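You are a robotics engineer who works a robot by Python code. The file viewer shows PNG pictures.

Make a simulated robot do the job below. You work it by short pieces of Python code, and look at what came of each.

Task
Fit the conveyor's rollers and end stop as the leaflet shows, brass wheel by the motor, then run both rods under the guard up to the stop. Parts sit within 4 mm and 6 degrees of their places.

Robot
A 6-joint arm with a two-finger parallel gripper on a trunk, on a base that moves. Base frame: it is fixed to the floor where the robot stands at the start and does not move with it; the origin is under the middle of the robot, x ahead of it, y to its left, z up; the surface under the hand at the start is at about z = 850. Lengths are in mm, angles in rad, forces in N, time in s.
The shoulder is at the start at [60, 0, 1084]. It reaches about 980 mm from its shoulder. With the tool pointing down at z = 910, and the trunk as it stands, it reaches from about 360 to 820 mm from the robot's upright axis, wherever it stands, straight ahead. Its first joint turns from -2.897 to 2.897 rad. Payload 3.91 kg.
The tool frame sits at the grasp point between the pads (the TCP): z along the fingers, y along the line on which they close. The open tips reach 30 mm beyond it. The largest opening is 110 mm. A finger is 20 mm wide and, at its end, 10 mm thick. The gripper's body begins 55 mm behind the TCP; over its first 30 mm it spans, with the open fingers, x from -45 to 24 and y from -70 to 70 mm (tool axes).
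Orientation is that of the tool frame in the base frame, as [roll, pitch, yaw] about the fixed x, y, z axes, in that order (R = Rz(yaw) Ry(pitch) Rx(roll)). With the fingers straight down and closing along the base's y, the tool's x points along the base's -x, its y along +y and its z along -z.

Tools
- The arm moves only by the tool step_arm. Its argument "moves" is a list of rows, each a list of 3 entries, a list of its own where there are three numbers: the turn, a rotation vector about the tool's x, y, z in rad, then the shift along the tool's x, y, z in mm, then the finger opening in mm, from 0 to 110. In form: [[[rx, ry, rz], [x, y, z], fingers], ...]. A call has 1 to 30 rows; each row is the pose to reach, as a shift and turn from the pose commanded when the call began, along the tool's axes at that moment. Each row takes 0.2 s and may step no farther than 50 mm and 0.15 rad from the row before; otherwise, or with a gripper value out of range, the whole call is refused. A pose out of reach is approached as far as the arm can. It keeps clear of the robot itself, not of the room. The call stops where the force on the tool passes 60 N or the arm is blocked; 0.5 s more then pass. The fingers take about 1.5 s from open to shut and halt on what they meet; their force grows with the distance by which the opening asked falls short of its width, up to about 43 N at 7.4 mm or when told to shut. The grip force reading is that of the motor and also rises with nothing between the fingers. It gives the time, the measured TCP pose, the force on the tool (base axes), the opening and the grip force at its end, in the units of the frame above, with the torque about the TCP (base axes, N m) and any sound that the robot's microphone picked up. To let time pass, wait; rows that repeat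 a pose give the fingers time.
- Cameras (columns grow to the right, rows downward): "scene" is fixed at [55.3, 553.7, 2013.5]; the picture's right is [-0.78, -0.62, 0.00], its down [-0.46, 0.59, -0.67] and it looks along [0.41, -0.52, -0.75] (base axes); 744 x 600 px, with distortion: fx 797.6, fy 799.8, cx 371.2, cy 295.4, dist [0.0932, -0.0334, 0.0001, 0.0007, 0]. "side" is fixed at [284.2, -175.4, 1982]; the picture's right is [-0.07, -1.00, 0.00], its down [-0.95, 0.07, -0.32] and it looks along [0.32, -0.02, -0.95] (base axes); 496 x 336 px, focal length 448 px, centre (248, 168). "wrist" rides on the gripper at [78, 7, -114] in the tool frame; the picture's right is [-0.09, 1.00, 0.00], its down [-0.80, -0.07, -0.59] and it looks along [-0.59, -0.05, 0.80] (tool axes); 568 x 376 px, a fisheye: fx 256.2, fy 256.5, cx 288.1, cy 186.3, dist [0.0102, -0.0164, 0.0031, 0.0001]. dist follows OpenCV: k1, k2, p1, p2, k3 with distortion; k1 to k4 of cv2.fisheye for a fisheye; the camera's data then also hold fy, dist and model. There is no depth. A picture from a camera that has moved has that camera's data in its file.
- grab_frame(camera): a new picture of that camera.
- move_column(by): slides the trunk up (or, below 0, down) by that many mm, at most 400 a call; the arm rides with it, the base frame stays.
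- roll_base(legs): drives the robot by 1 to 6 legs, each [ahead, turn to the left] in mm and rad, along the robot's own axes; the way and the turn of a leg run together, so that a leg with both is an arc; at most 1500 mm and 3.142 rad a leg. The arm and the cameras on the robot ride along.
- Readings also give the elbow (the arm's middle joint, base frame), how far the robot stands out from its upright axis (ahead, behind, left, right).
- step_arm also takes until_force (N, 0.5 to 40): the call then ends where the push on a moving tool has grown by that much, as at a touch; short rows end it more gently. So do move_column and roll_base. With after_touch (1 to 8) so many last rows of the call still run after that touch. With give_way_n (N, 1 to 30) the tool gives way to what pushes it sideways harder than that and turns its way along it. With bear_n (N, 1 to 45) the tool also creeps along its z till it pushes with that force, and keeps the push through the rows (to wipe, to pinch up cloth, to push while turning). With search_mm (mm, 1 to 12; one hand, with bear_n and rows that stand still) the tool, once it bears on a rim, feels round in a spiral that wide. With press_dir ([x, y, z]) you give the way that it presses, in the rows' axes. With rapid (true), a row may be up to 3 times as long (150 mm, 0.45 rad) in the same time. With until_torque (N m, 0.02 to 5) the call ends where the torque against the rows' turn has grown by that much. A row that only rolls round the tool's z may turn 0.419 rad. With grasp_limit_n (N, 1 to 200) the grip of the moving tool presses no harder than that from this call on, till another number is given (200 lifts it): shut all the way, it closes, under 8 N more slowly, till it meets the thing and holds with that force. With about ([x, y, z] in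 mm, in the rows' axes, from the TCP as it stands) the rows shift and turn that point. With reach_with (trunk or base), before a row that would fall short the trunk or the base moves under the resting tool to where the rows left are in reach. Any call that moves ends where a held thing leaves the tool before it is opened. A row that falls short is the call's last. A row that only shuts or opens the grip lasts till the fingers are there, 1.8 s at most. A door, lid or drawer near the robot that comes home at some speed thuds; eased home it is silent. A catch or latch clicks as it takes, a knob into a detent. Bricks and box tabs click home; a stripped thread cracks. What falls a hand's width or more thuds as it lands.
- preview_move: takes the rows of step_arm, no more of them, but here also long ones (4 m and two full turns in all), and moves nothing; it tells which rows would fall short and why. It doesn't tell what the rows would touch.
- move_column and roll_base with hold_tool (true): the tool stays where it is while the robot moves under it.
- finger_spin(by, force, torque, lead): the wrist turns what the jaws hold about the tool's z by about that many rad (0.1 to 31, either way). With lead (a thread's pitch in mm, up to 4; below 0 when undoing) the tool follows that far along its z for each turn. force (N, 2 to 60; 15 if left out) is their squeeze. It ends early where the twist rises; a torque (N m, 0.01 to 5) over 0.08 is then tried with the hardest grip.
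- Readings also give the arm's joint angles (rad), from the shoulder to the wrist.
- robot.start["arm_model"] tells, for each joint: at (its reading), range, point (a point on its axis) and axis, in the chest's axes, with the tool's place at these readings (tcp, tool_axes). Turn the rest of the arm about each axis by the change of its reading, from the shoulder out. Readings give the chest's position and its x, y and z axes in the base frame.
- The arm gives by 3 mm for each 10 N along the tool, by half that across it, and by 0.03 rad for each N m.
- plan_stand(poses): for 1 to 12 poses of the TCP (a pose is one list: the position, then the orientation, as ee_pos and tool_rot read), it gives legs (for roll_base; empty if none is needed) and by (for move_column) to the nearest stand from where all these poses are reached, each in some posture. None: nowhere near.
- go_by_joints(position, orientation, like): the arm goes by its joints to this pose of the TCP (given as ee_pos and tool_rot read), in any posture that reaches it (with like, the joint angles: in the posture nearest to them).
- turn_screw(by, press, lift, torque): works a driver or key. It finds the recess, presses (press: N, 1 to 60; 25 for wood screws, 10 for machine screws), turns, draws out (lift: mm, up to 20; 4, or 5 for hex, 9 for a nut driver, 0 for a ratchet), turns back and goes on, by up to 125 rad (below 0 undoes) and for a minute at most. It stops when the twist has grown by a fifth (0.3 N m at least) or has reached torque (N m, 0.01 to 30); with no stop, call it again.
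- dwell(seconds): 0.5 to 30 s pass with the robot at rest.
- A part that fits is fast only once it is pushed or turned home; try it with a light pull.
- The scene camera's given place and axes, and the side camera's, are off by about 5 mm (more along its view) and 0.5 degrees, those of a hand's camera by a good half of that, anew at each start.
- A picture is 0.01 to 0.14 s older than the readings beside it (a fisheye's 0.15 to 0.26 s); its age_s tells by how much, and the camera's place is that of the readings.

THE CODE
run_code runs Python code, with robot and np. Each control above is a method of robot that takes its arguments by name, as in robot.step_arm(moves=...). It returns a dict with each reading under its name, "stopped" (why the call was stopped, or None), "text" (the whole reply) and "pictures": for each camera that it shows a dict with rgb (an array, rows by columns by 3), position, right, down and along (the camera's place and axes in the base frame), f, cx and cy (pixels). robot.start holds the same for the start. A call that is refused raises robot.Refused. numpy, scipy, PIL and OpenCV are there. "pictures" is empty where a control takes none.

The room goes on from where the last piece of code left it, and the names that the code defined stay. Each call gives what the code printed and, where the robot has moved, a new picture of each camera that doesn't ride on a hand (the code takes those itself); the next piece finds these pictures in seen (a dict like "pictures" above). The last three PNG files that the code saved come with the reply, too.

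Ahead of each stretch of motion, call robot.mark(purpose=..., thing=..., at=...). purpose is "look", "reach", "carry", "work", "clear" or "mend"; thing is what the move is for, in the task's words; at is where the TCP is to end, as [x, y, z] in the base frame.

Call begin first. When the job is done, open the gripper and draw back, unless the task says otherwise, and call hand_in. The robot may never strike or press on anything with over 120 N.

Request:
begin()

```text
The code runs in /workdir/runs/start0.
clock: 0.0
ee_pos: [334.9, -343.3, 1160.1]
tool_rot: [3.14, 0.0, 3.14]
force: [0.1, -0.1, -0.2]
ft_torque: [0.0, -0.01, 0.01]
width: 109.7
grasp_force: 0.1
joint angles: [0.894, 0.117, 0.0, 1.859, 0.0, 1.166, -0.894]
elbow: [113.9, -66.1, 1475.8]
trunk travel left (down, up): [-509.0, 101.0]
robot x, y, heading: [-2.7, -2.7, -0.004]
stands out: [390.0, 260.0, 263.0, 412.0]
chest position: [0.6, -0.6, 1083.4]
chest axes: [[1.0, 0.0, 0.0], [0.0, 1.0, 0.0], [0.0, 0.0, 1.0]]
at 0 s; pictures: scene, side
```

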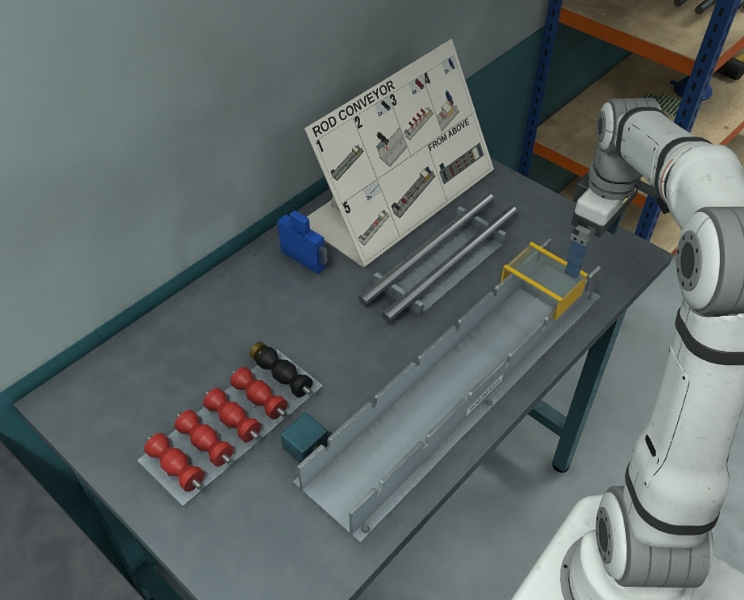

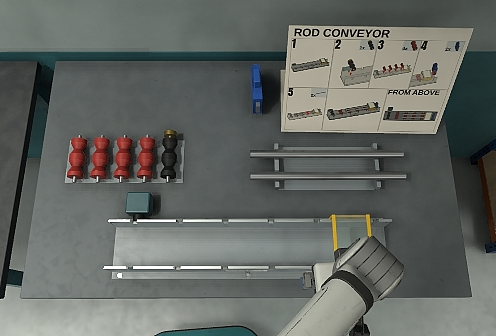

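```python
from PIL import Image
import cv2, os
print(robot.start.keys())
for k,v in robot.start['pictures'].items():
    print(k,{a:(b if a!='rgb' else b.shape) for a,b in v.items()})
print(robot.start['arm_model'])
def crop(img,box,s,name):
    im=Image.fromarray(img.astype(np.uint8)).crop(box)
    im=im.resize((int(im.width*s),int(im.height*s)),Image.BICUBIC); im.save(name)
P=robot.start['pictures']
crop(P['scene']['rgb'],(295,30,505,275),5,'a.png')
crop(P['side']['rgb'],(270,15,485,140),6,'b.png')
w=robot.grab_frame(camera='wrist')
print(w['text'])
crop(w['pictures']['wrist']['rgb'],(0,0,568,376),2,'c.png')
```

```text
dict_keys(['stopped', 'text', 'clock', 'ee_pos', 'tool_rot', 'force', 'ft_torque', 'width', 'grasp_force', 'joint angles', 'elbow', 'trunk travel left (down, up)', 'robot x, y, heading', 'stands out', 'chest position', 'chest axes', 'pictures', 'arm_model'])
scene {'position': array([  55.3,  553.7, 2013.5]), 'right': array([-0.7847, -0.6198,  0.    ]), 'down': array([-0.4627,  0.5858, -0.6654]), 'along': array([ 0.4124, -0.5222, -0.7465]), 'f': 797.6, 'cx': 371.2, 'cy': 295.4, 'fy': 799.8, 'dist': array([ 0.0932, -0.0334,  0.0001,  0.0007,  0.    ]), 'model': 'radial', 'age_s': 0.044, 'rgb': (600, 744, 3)}
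wrist {'position': array([ 257.2, -336. , 1273.8]), 'right': array([8.660e-02, 9.962e-01, 4.000e-04]), 'down': array([ 0.8006, -0.0699,  0.595 ]), 'along': array([ 0.5928, -0.0513, -0.8036]), 'f': 256.2, 'cx': 288.1, 'cy': 186.3, 'fy': 256.5, 'dist': array([ 0.0102, -0.0164,  0.0031,  0.0001]), 'model': 'fisheye', 'age_s': 0.196, 'rgb': (376, 568, 3)}
side {'position': array([ 284.2, -175.4, 1982. ]), 'right': array([-0.0735, -0.9973,  0.    ]), 'down': array([-0.9457,  0.0697, -0.3175]), 'along': array([ 0.3166, -0.0233, -0.9483]), 'f': 448.4, 'cx': 248.0, 'cy': 168.0, 'age_s': 0.039, 'rgb': (336, 496, 3)}
{'at': [0.89396, 0.11659, 0.0, 1.85878, 0.0, 1.16605, -0.89396], 'range': [[-2.86234, 2.86234], [-1.46608, 2.05949], [0.0, 0.0], [0.03491, 2.56563], [-2.86234, 2.86234], [-2.00713, 2.00713], [-3.00197, 3.00197]], 'point': [[60.0, 0.0, -159.8], [60.0, 0.0, 0.2], [68.7, -10.9, 119.3], [112.6, -65.6, 393.0], [190.1, -162.0, 381.2], [335.0, -342.3, 282.1], [335.0, -342.3, 212.1]], 'axis': [[0.0, 0.0, -1.0], [0.7796, 0.6263, 0.0], [0.0, 0.0, 0.0], [0.7796, 0.6263, 0.0], [0.5757, -0.7166, -0.3937], [0.7796, 0.6263, 0.0], [0.0, -0.0001, -1.0]], 'slides': [False, False, False, False, False, False, False], 'tcp': [335.0, -342.3, 77.1], 'tool_axes': [[-1.0, 0.0, 0.0], [0.0, 1.0, -0.0001], [0.0, -0.0001, -1.0]]}
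taken
at 0 s; pictures: a.png, b.png, c.png
```

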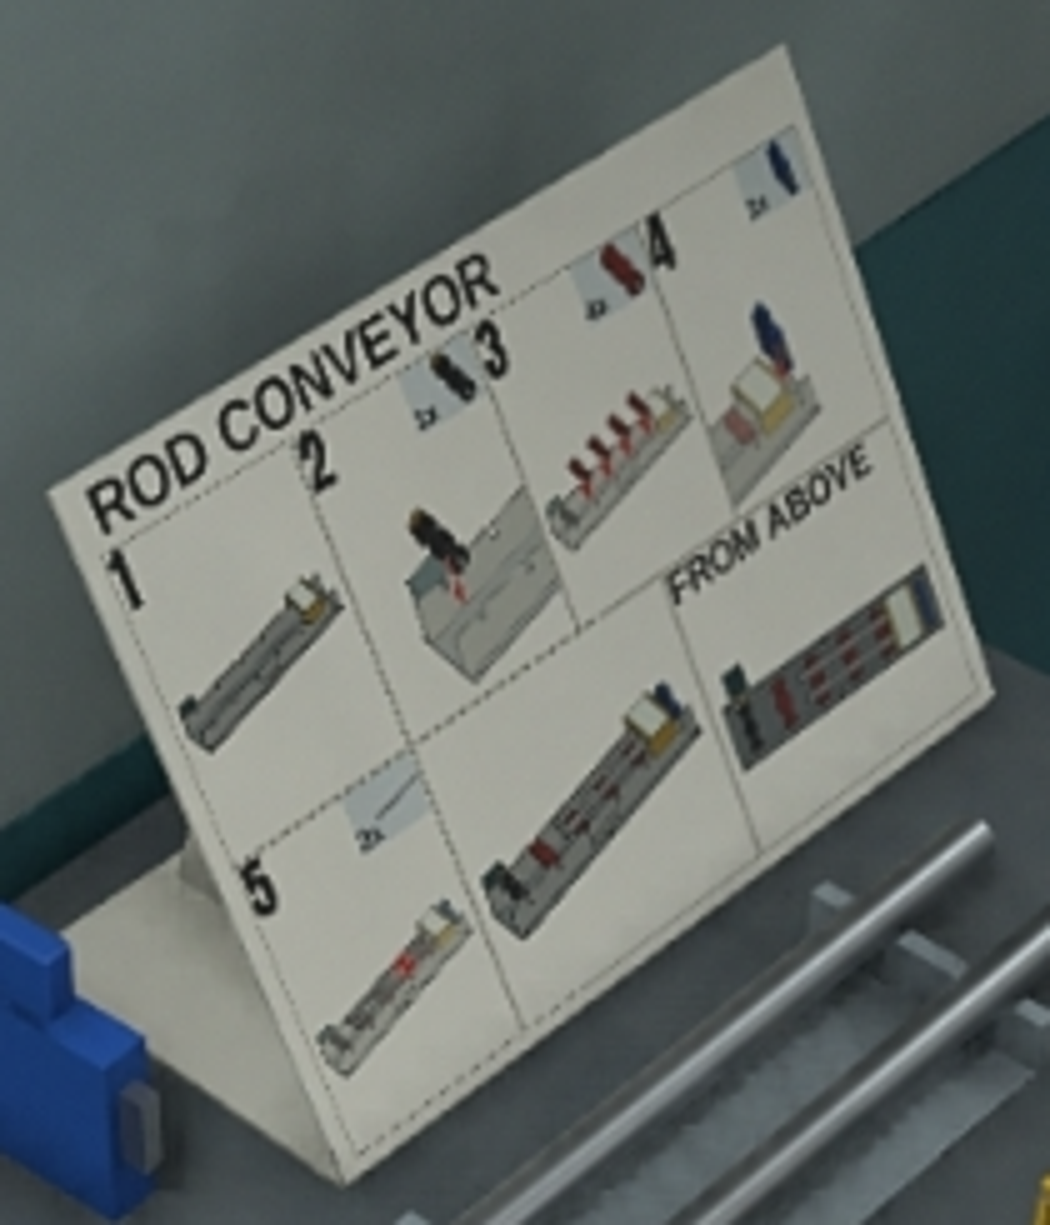

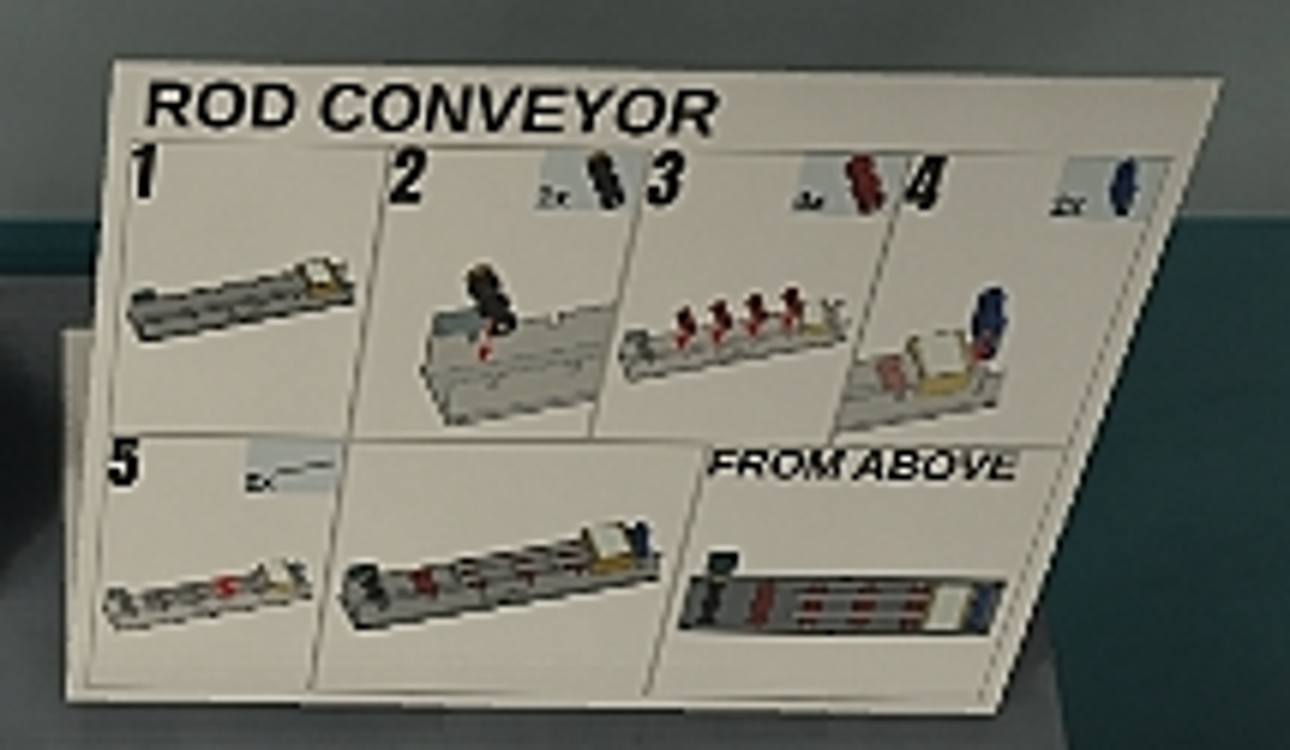

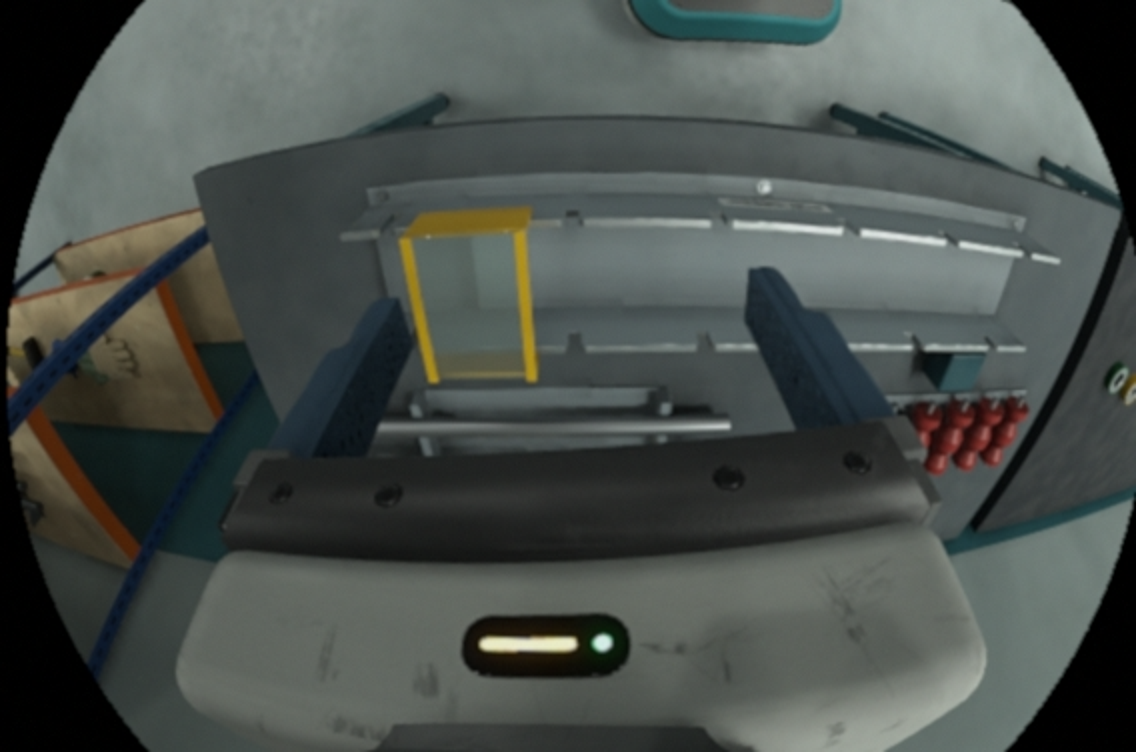

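```python
def avg(cam,n=8):
    fs=[robot.grab_frame(camera=cam)['pictures'][cam] for _ in range(n)]
    d=dict(fs[-1]); d['rgb']=np.mean([f['rgb'].astype(float) for f in fs],0); return d
S0=avg('scene'); D0=avg('side'); W0=avg('wrist')
def cropg(img,box,s,name,step=10,gain=1.0,pts=None):
    from PIL import ImageDraw
    im=Image.fromarray(np.clip(img*gain,0,255).astype(np.uint8)).crop(box)
    im=im.resize((int(im.width*s),int(im.height*s)),Image.BICUBIC)
    d=ImageDraw.Draw(im)
    for x in range((box[0]//step+1)*step,box[2],step):
        X=(x+0.5-box[0])*s; d.line([(X,0),(X,8)],fill=(255,255,0)); d.text((X-8,9),str(x),fill=(255,255,0))
    for y in range((box[1]//step+1)*step,box[3],step):
        Y=(y+0.5-box[1])*s; d.line([(0,Y),(8,Y)],fill=(255,255,0)); d.text((10,Y-5),str(y),fill=(255,255,0))
    if pts is not None:
        for p in pts:
            X=(p[0]+0.5-box[0])*s;Y=(p[1]+0.5-box[1])*s
            d.ellipse([X-2,Y-2,X+2,Y+2],fill=(0,255,0))
    im.save(name)
cropg(S0['rgb'],(130,325,345,515),6,'a.png',gain=1.3)
cropg(S0['rgb'],(270,350,490,550),6,'b.png',gain=1.3)
cropg(S0['rgb'],(440,220,620,400),7,'c.png',gain=1.3)
```

```text
at 0 s; pictures: a.png, b.png, c.png
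```

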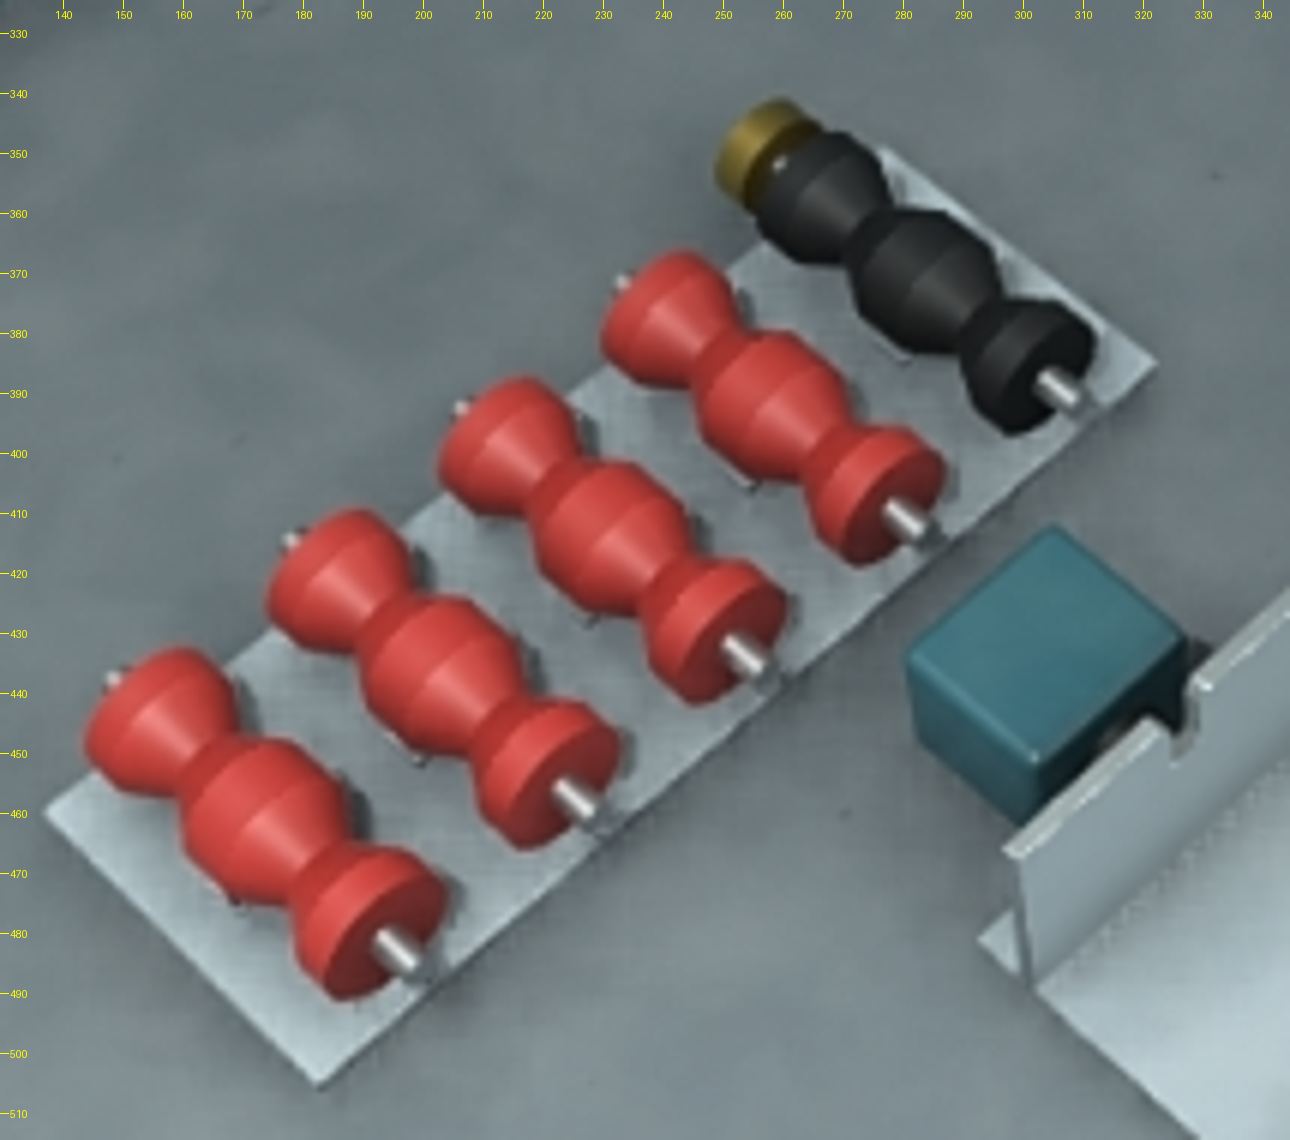

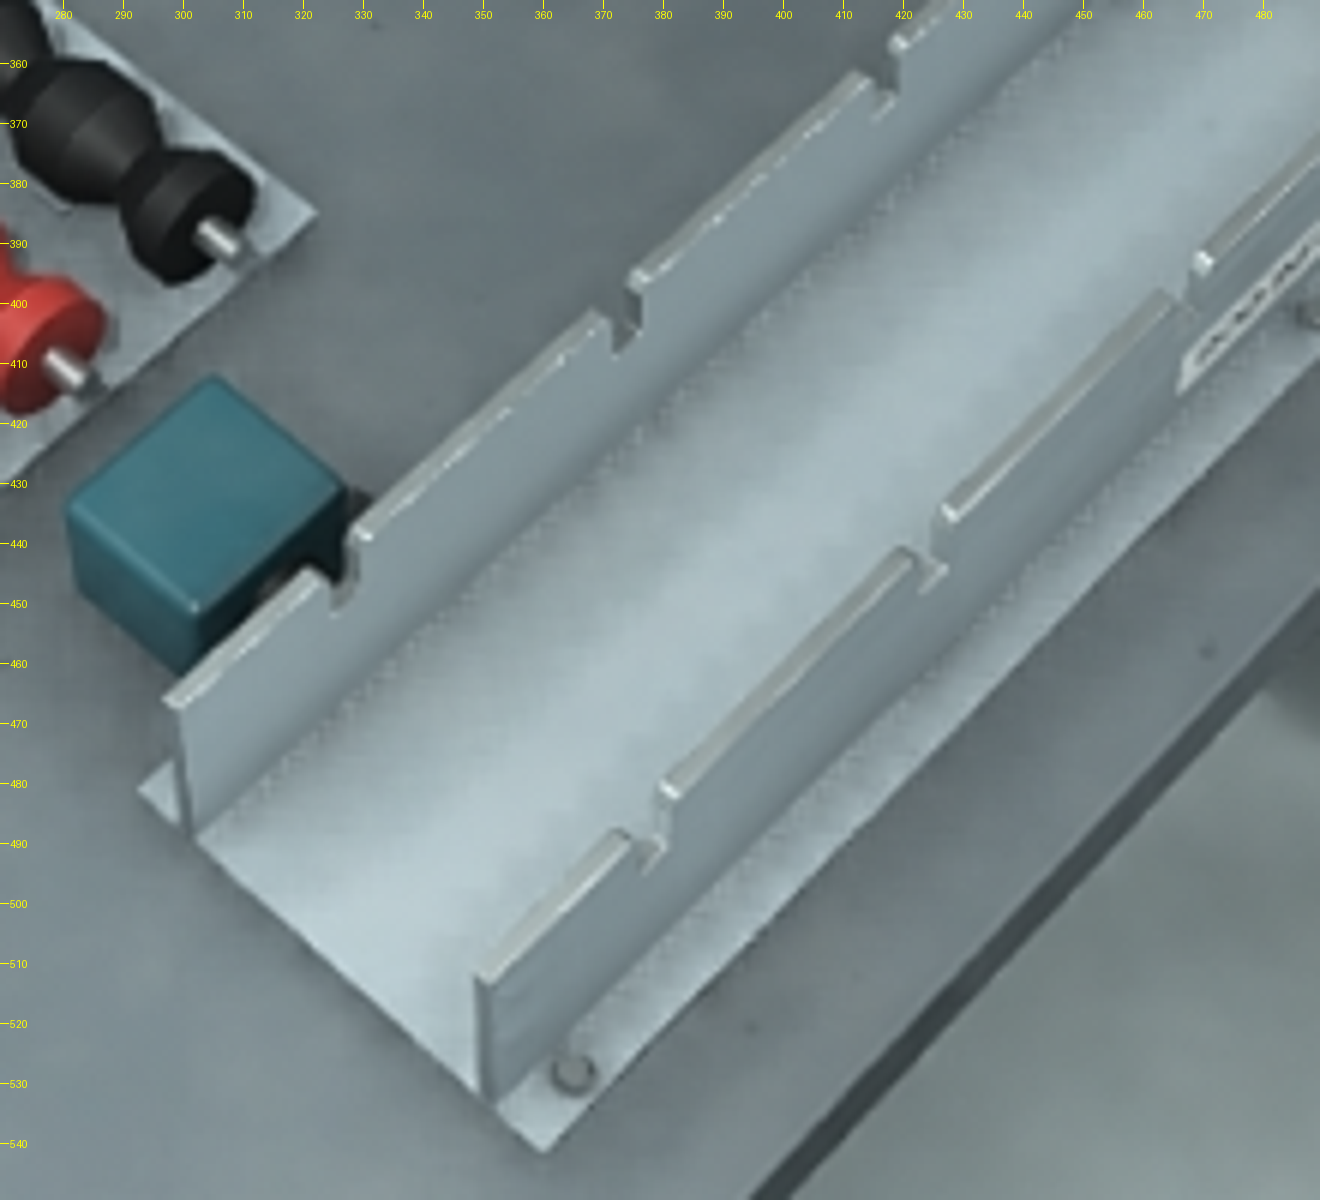

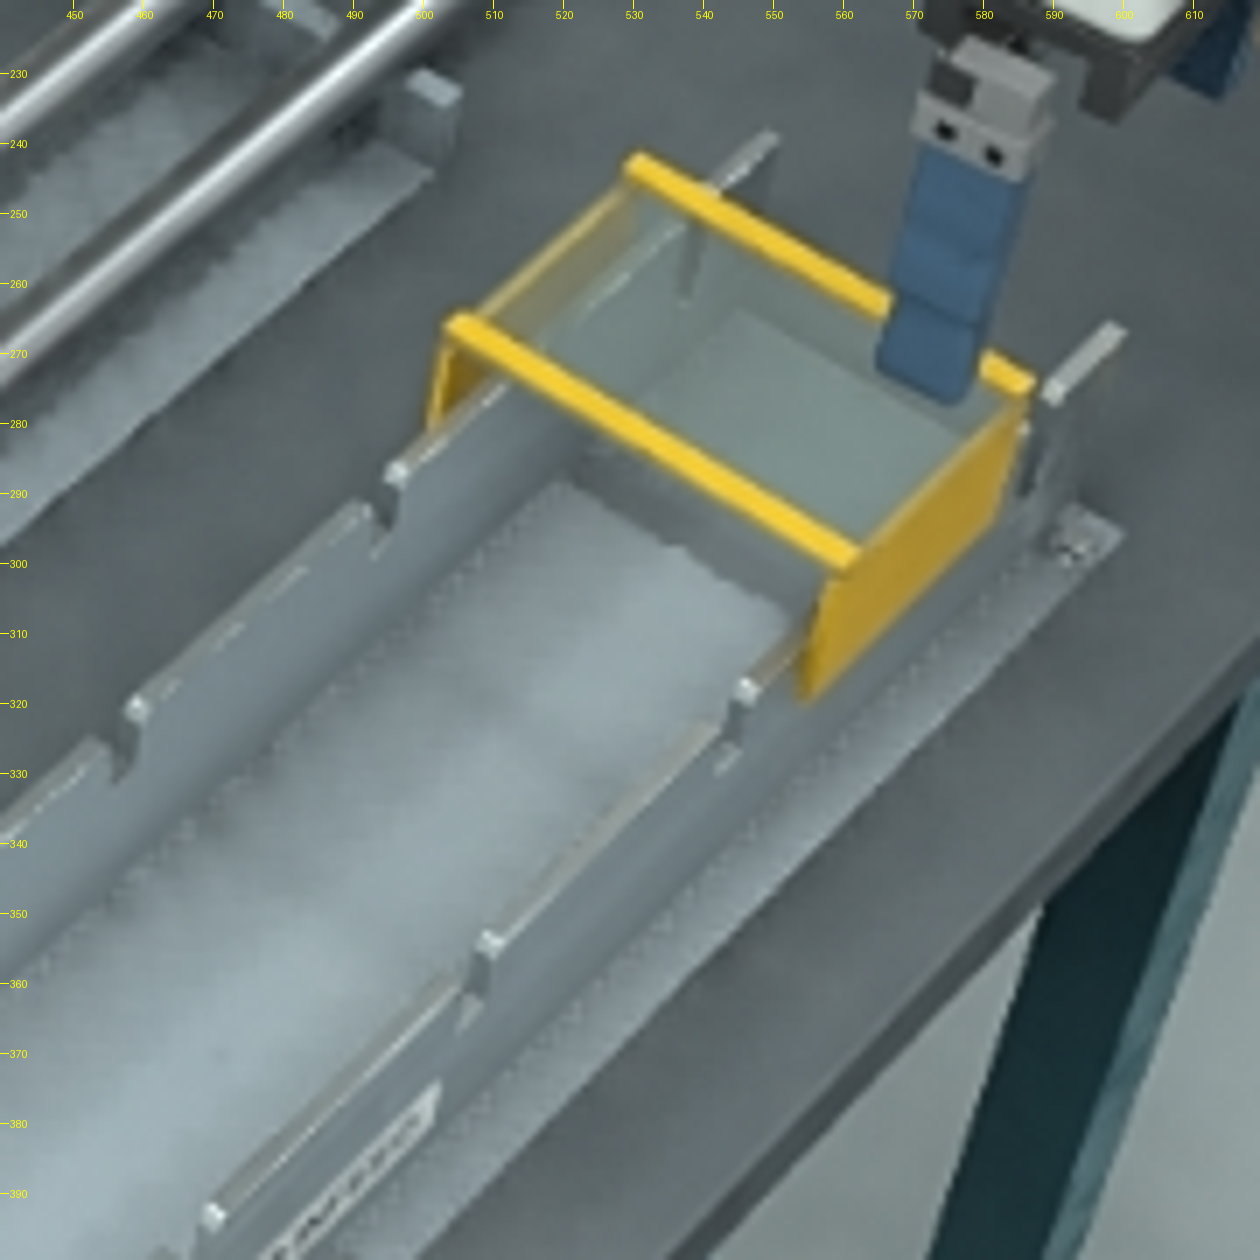

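```python
cropg(D0['rgb'],(55,120,215,290),8,'a.png',gain=1.2)
cropg(D0['rgb'],(235,130,420,290),7,'b.png',gain=1.2)
cropg(S0['rgb'],(265,200,345,285),12,'c.png',gain=1.4)
```

```text
at 0 s; pictures: a.png, b.png, c.png
```

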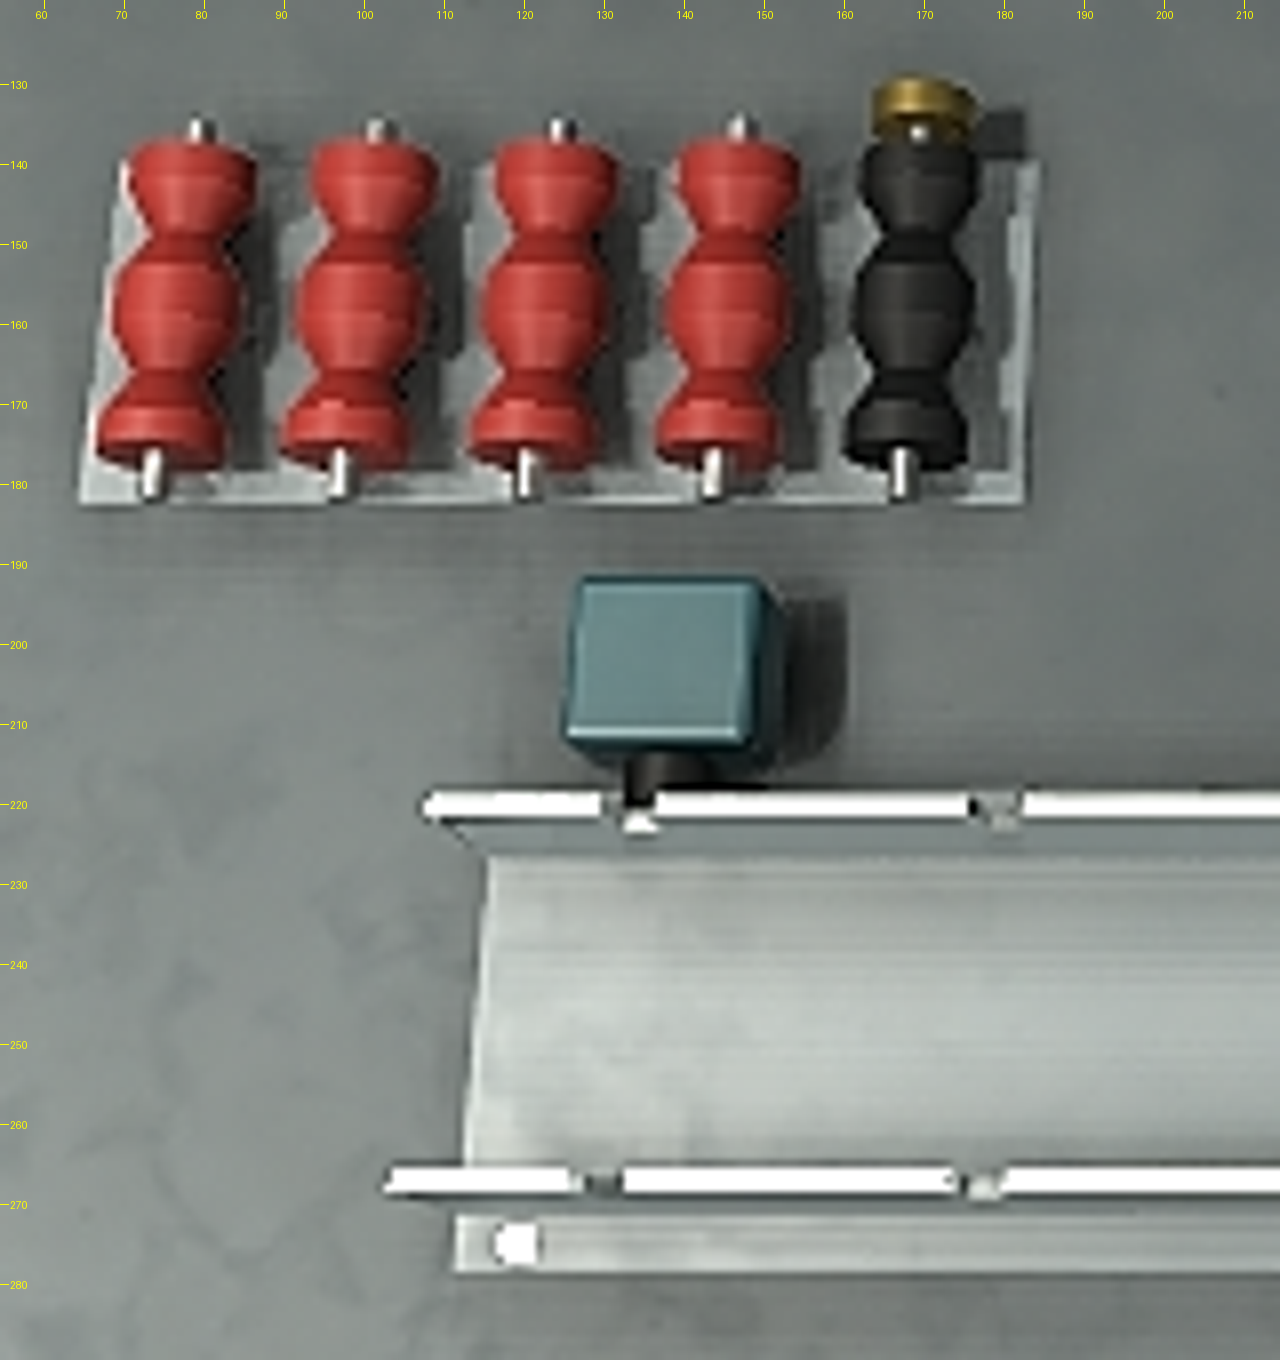

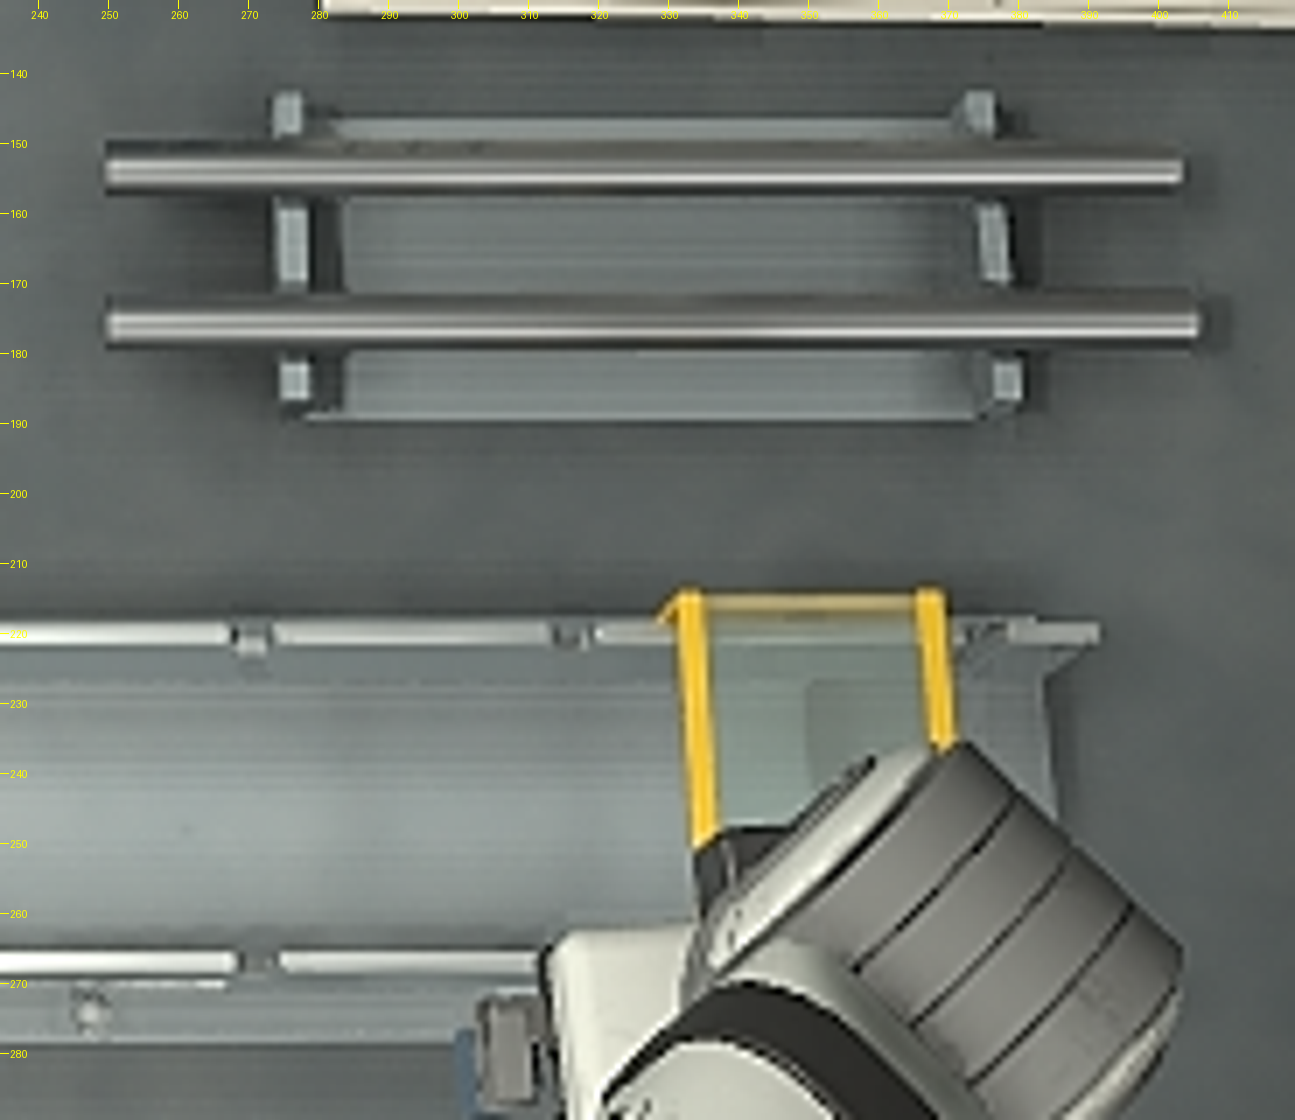

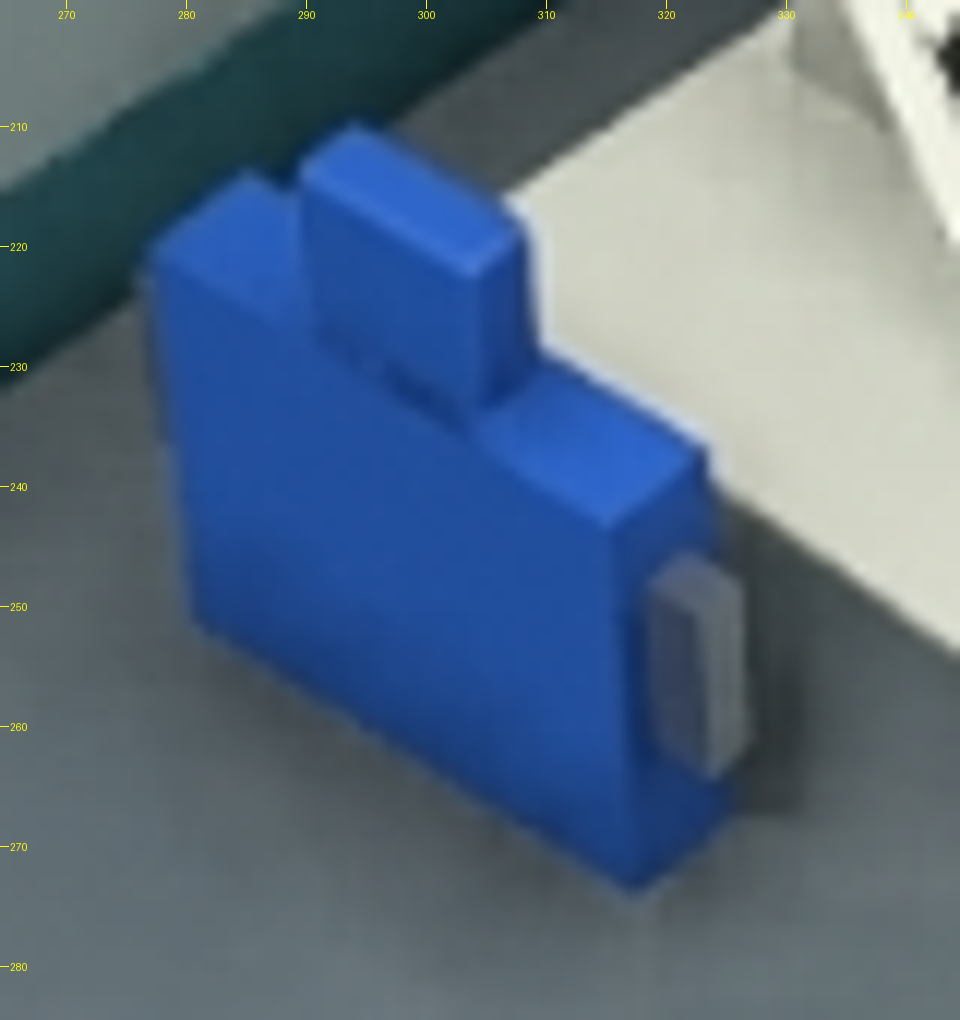

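```python
cropg(W0['rgb'],(160,70,360,240),7,'a.png',gain=1.3)
cropg(W0['rgb'],(340,70,545,245),7,'b.png',gain=1.3)
cropg(S0['rgb'],(350,185,530,330),7,'c.png',gain=1.4)
```

```text
at 0 s; pictures: a.png, b.png, c.png
```

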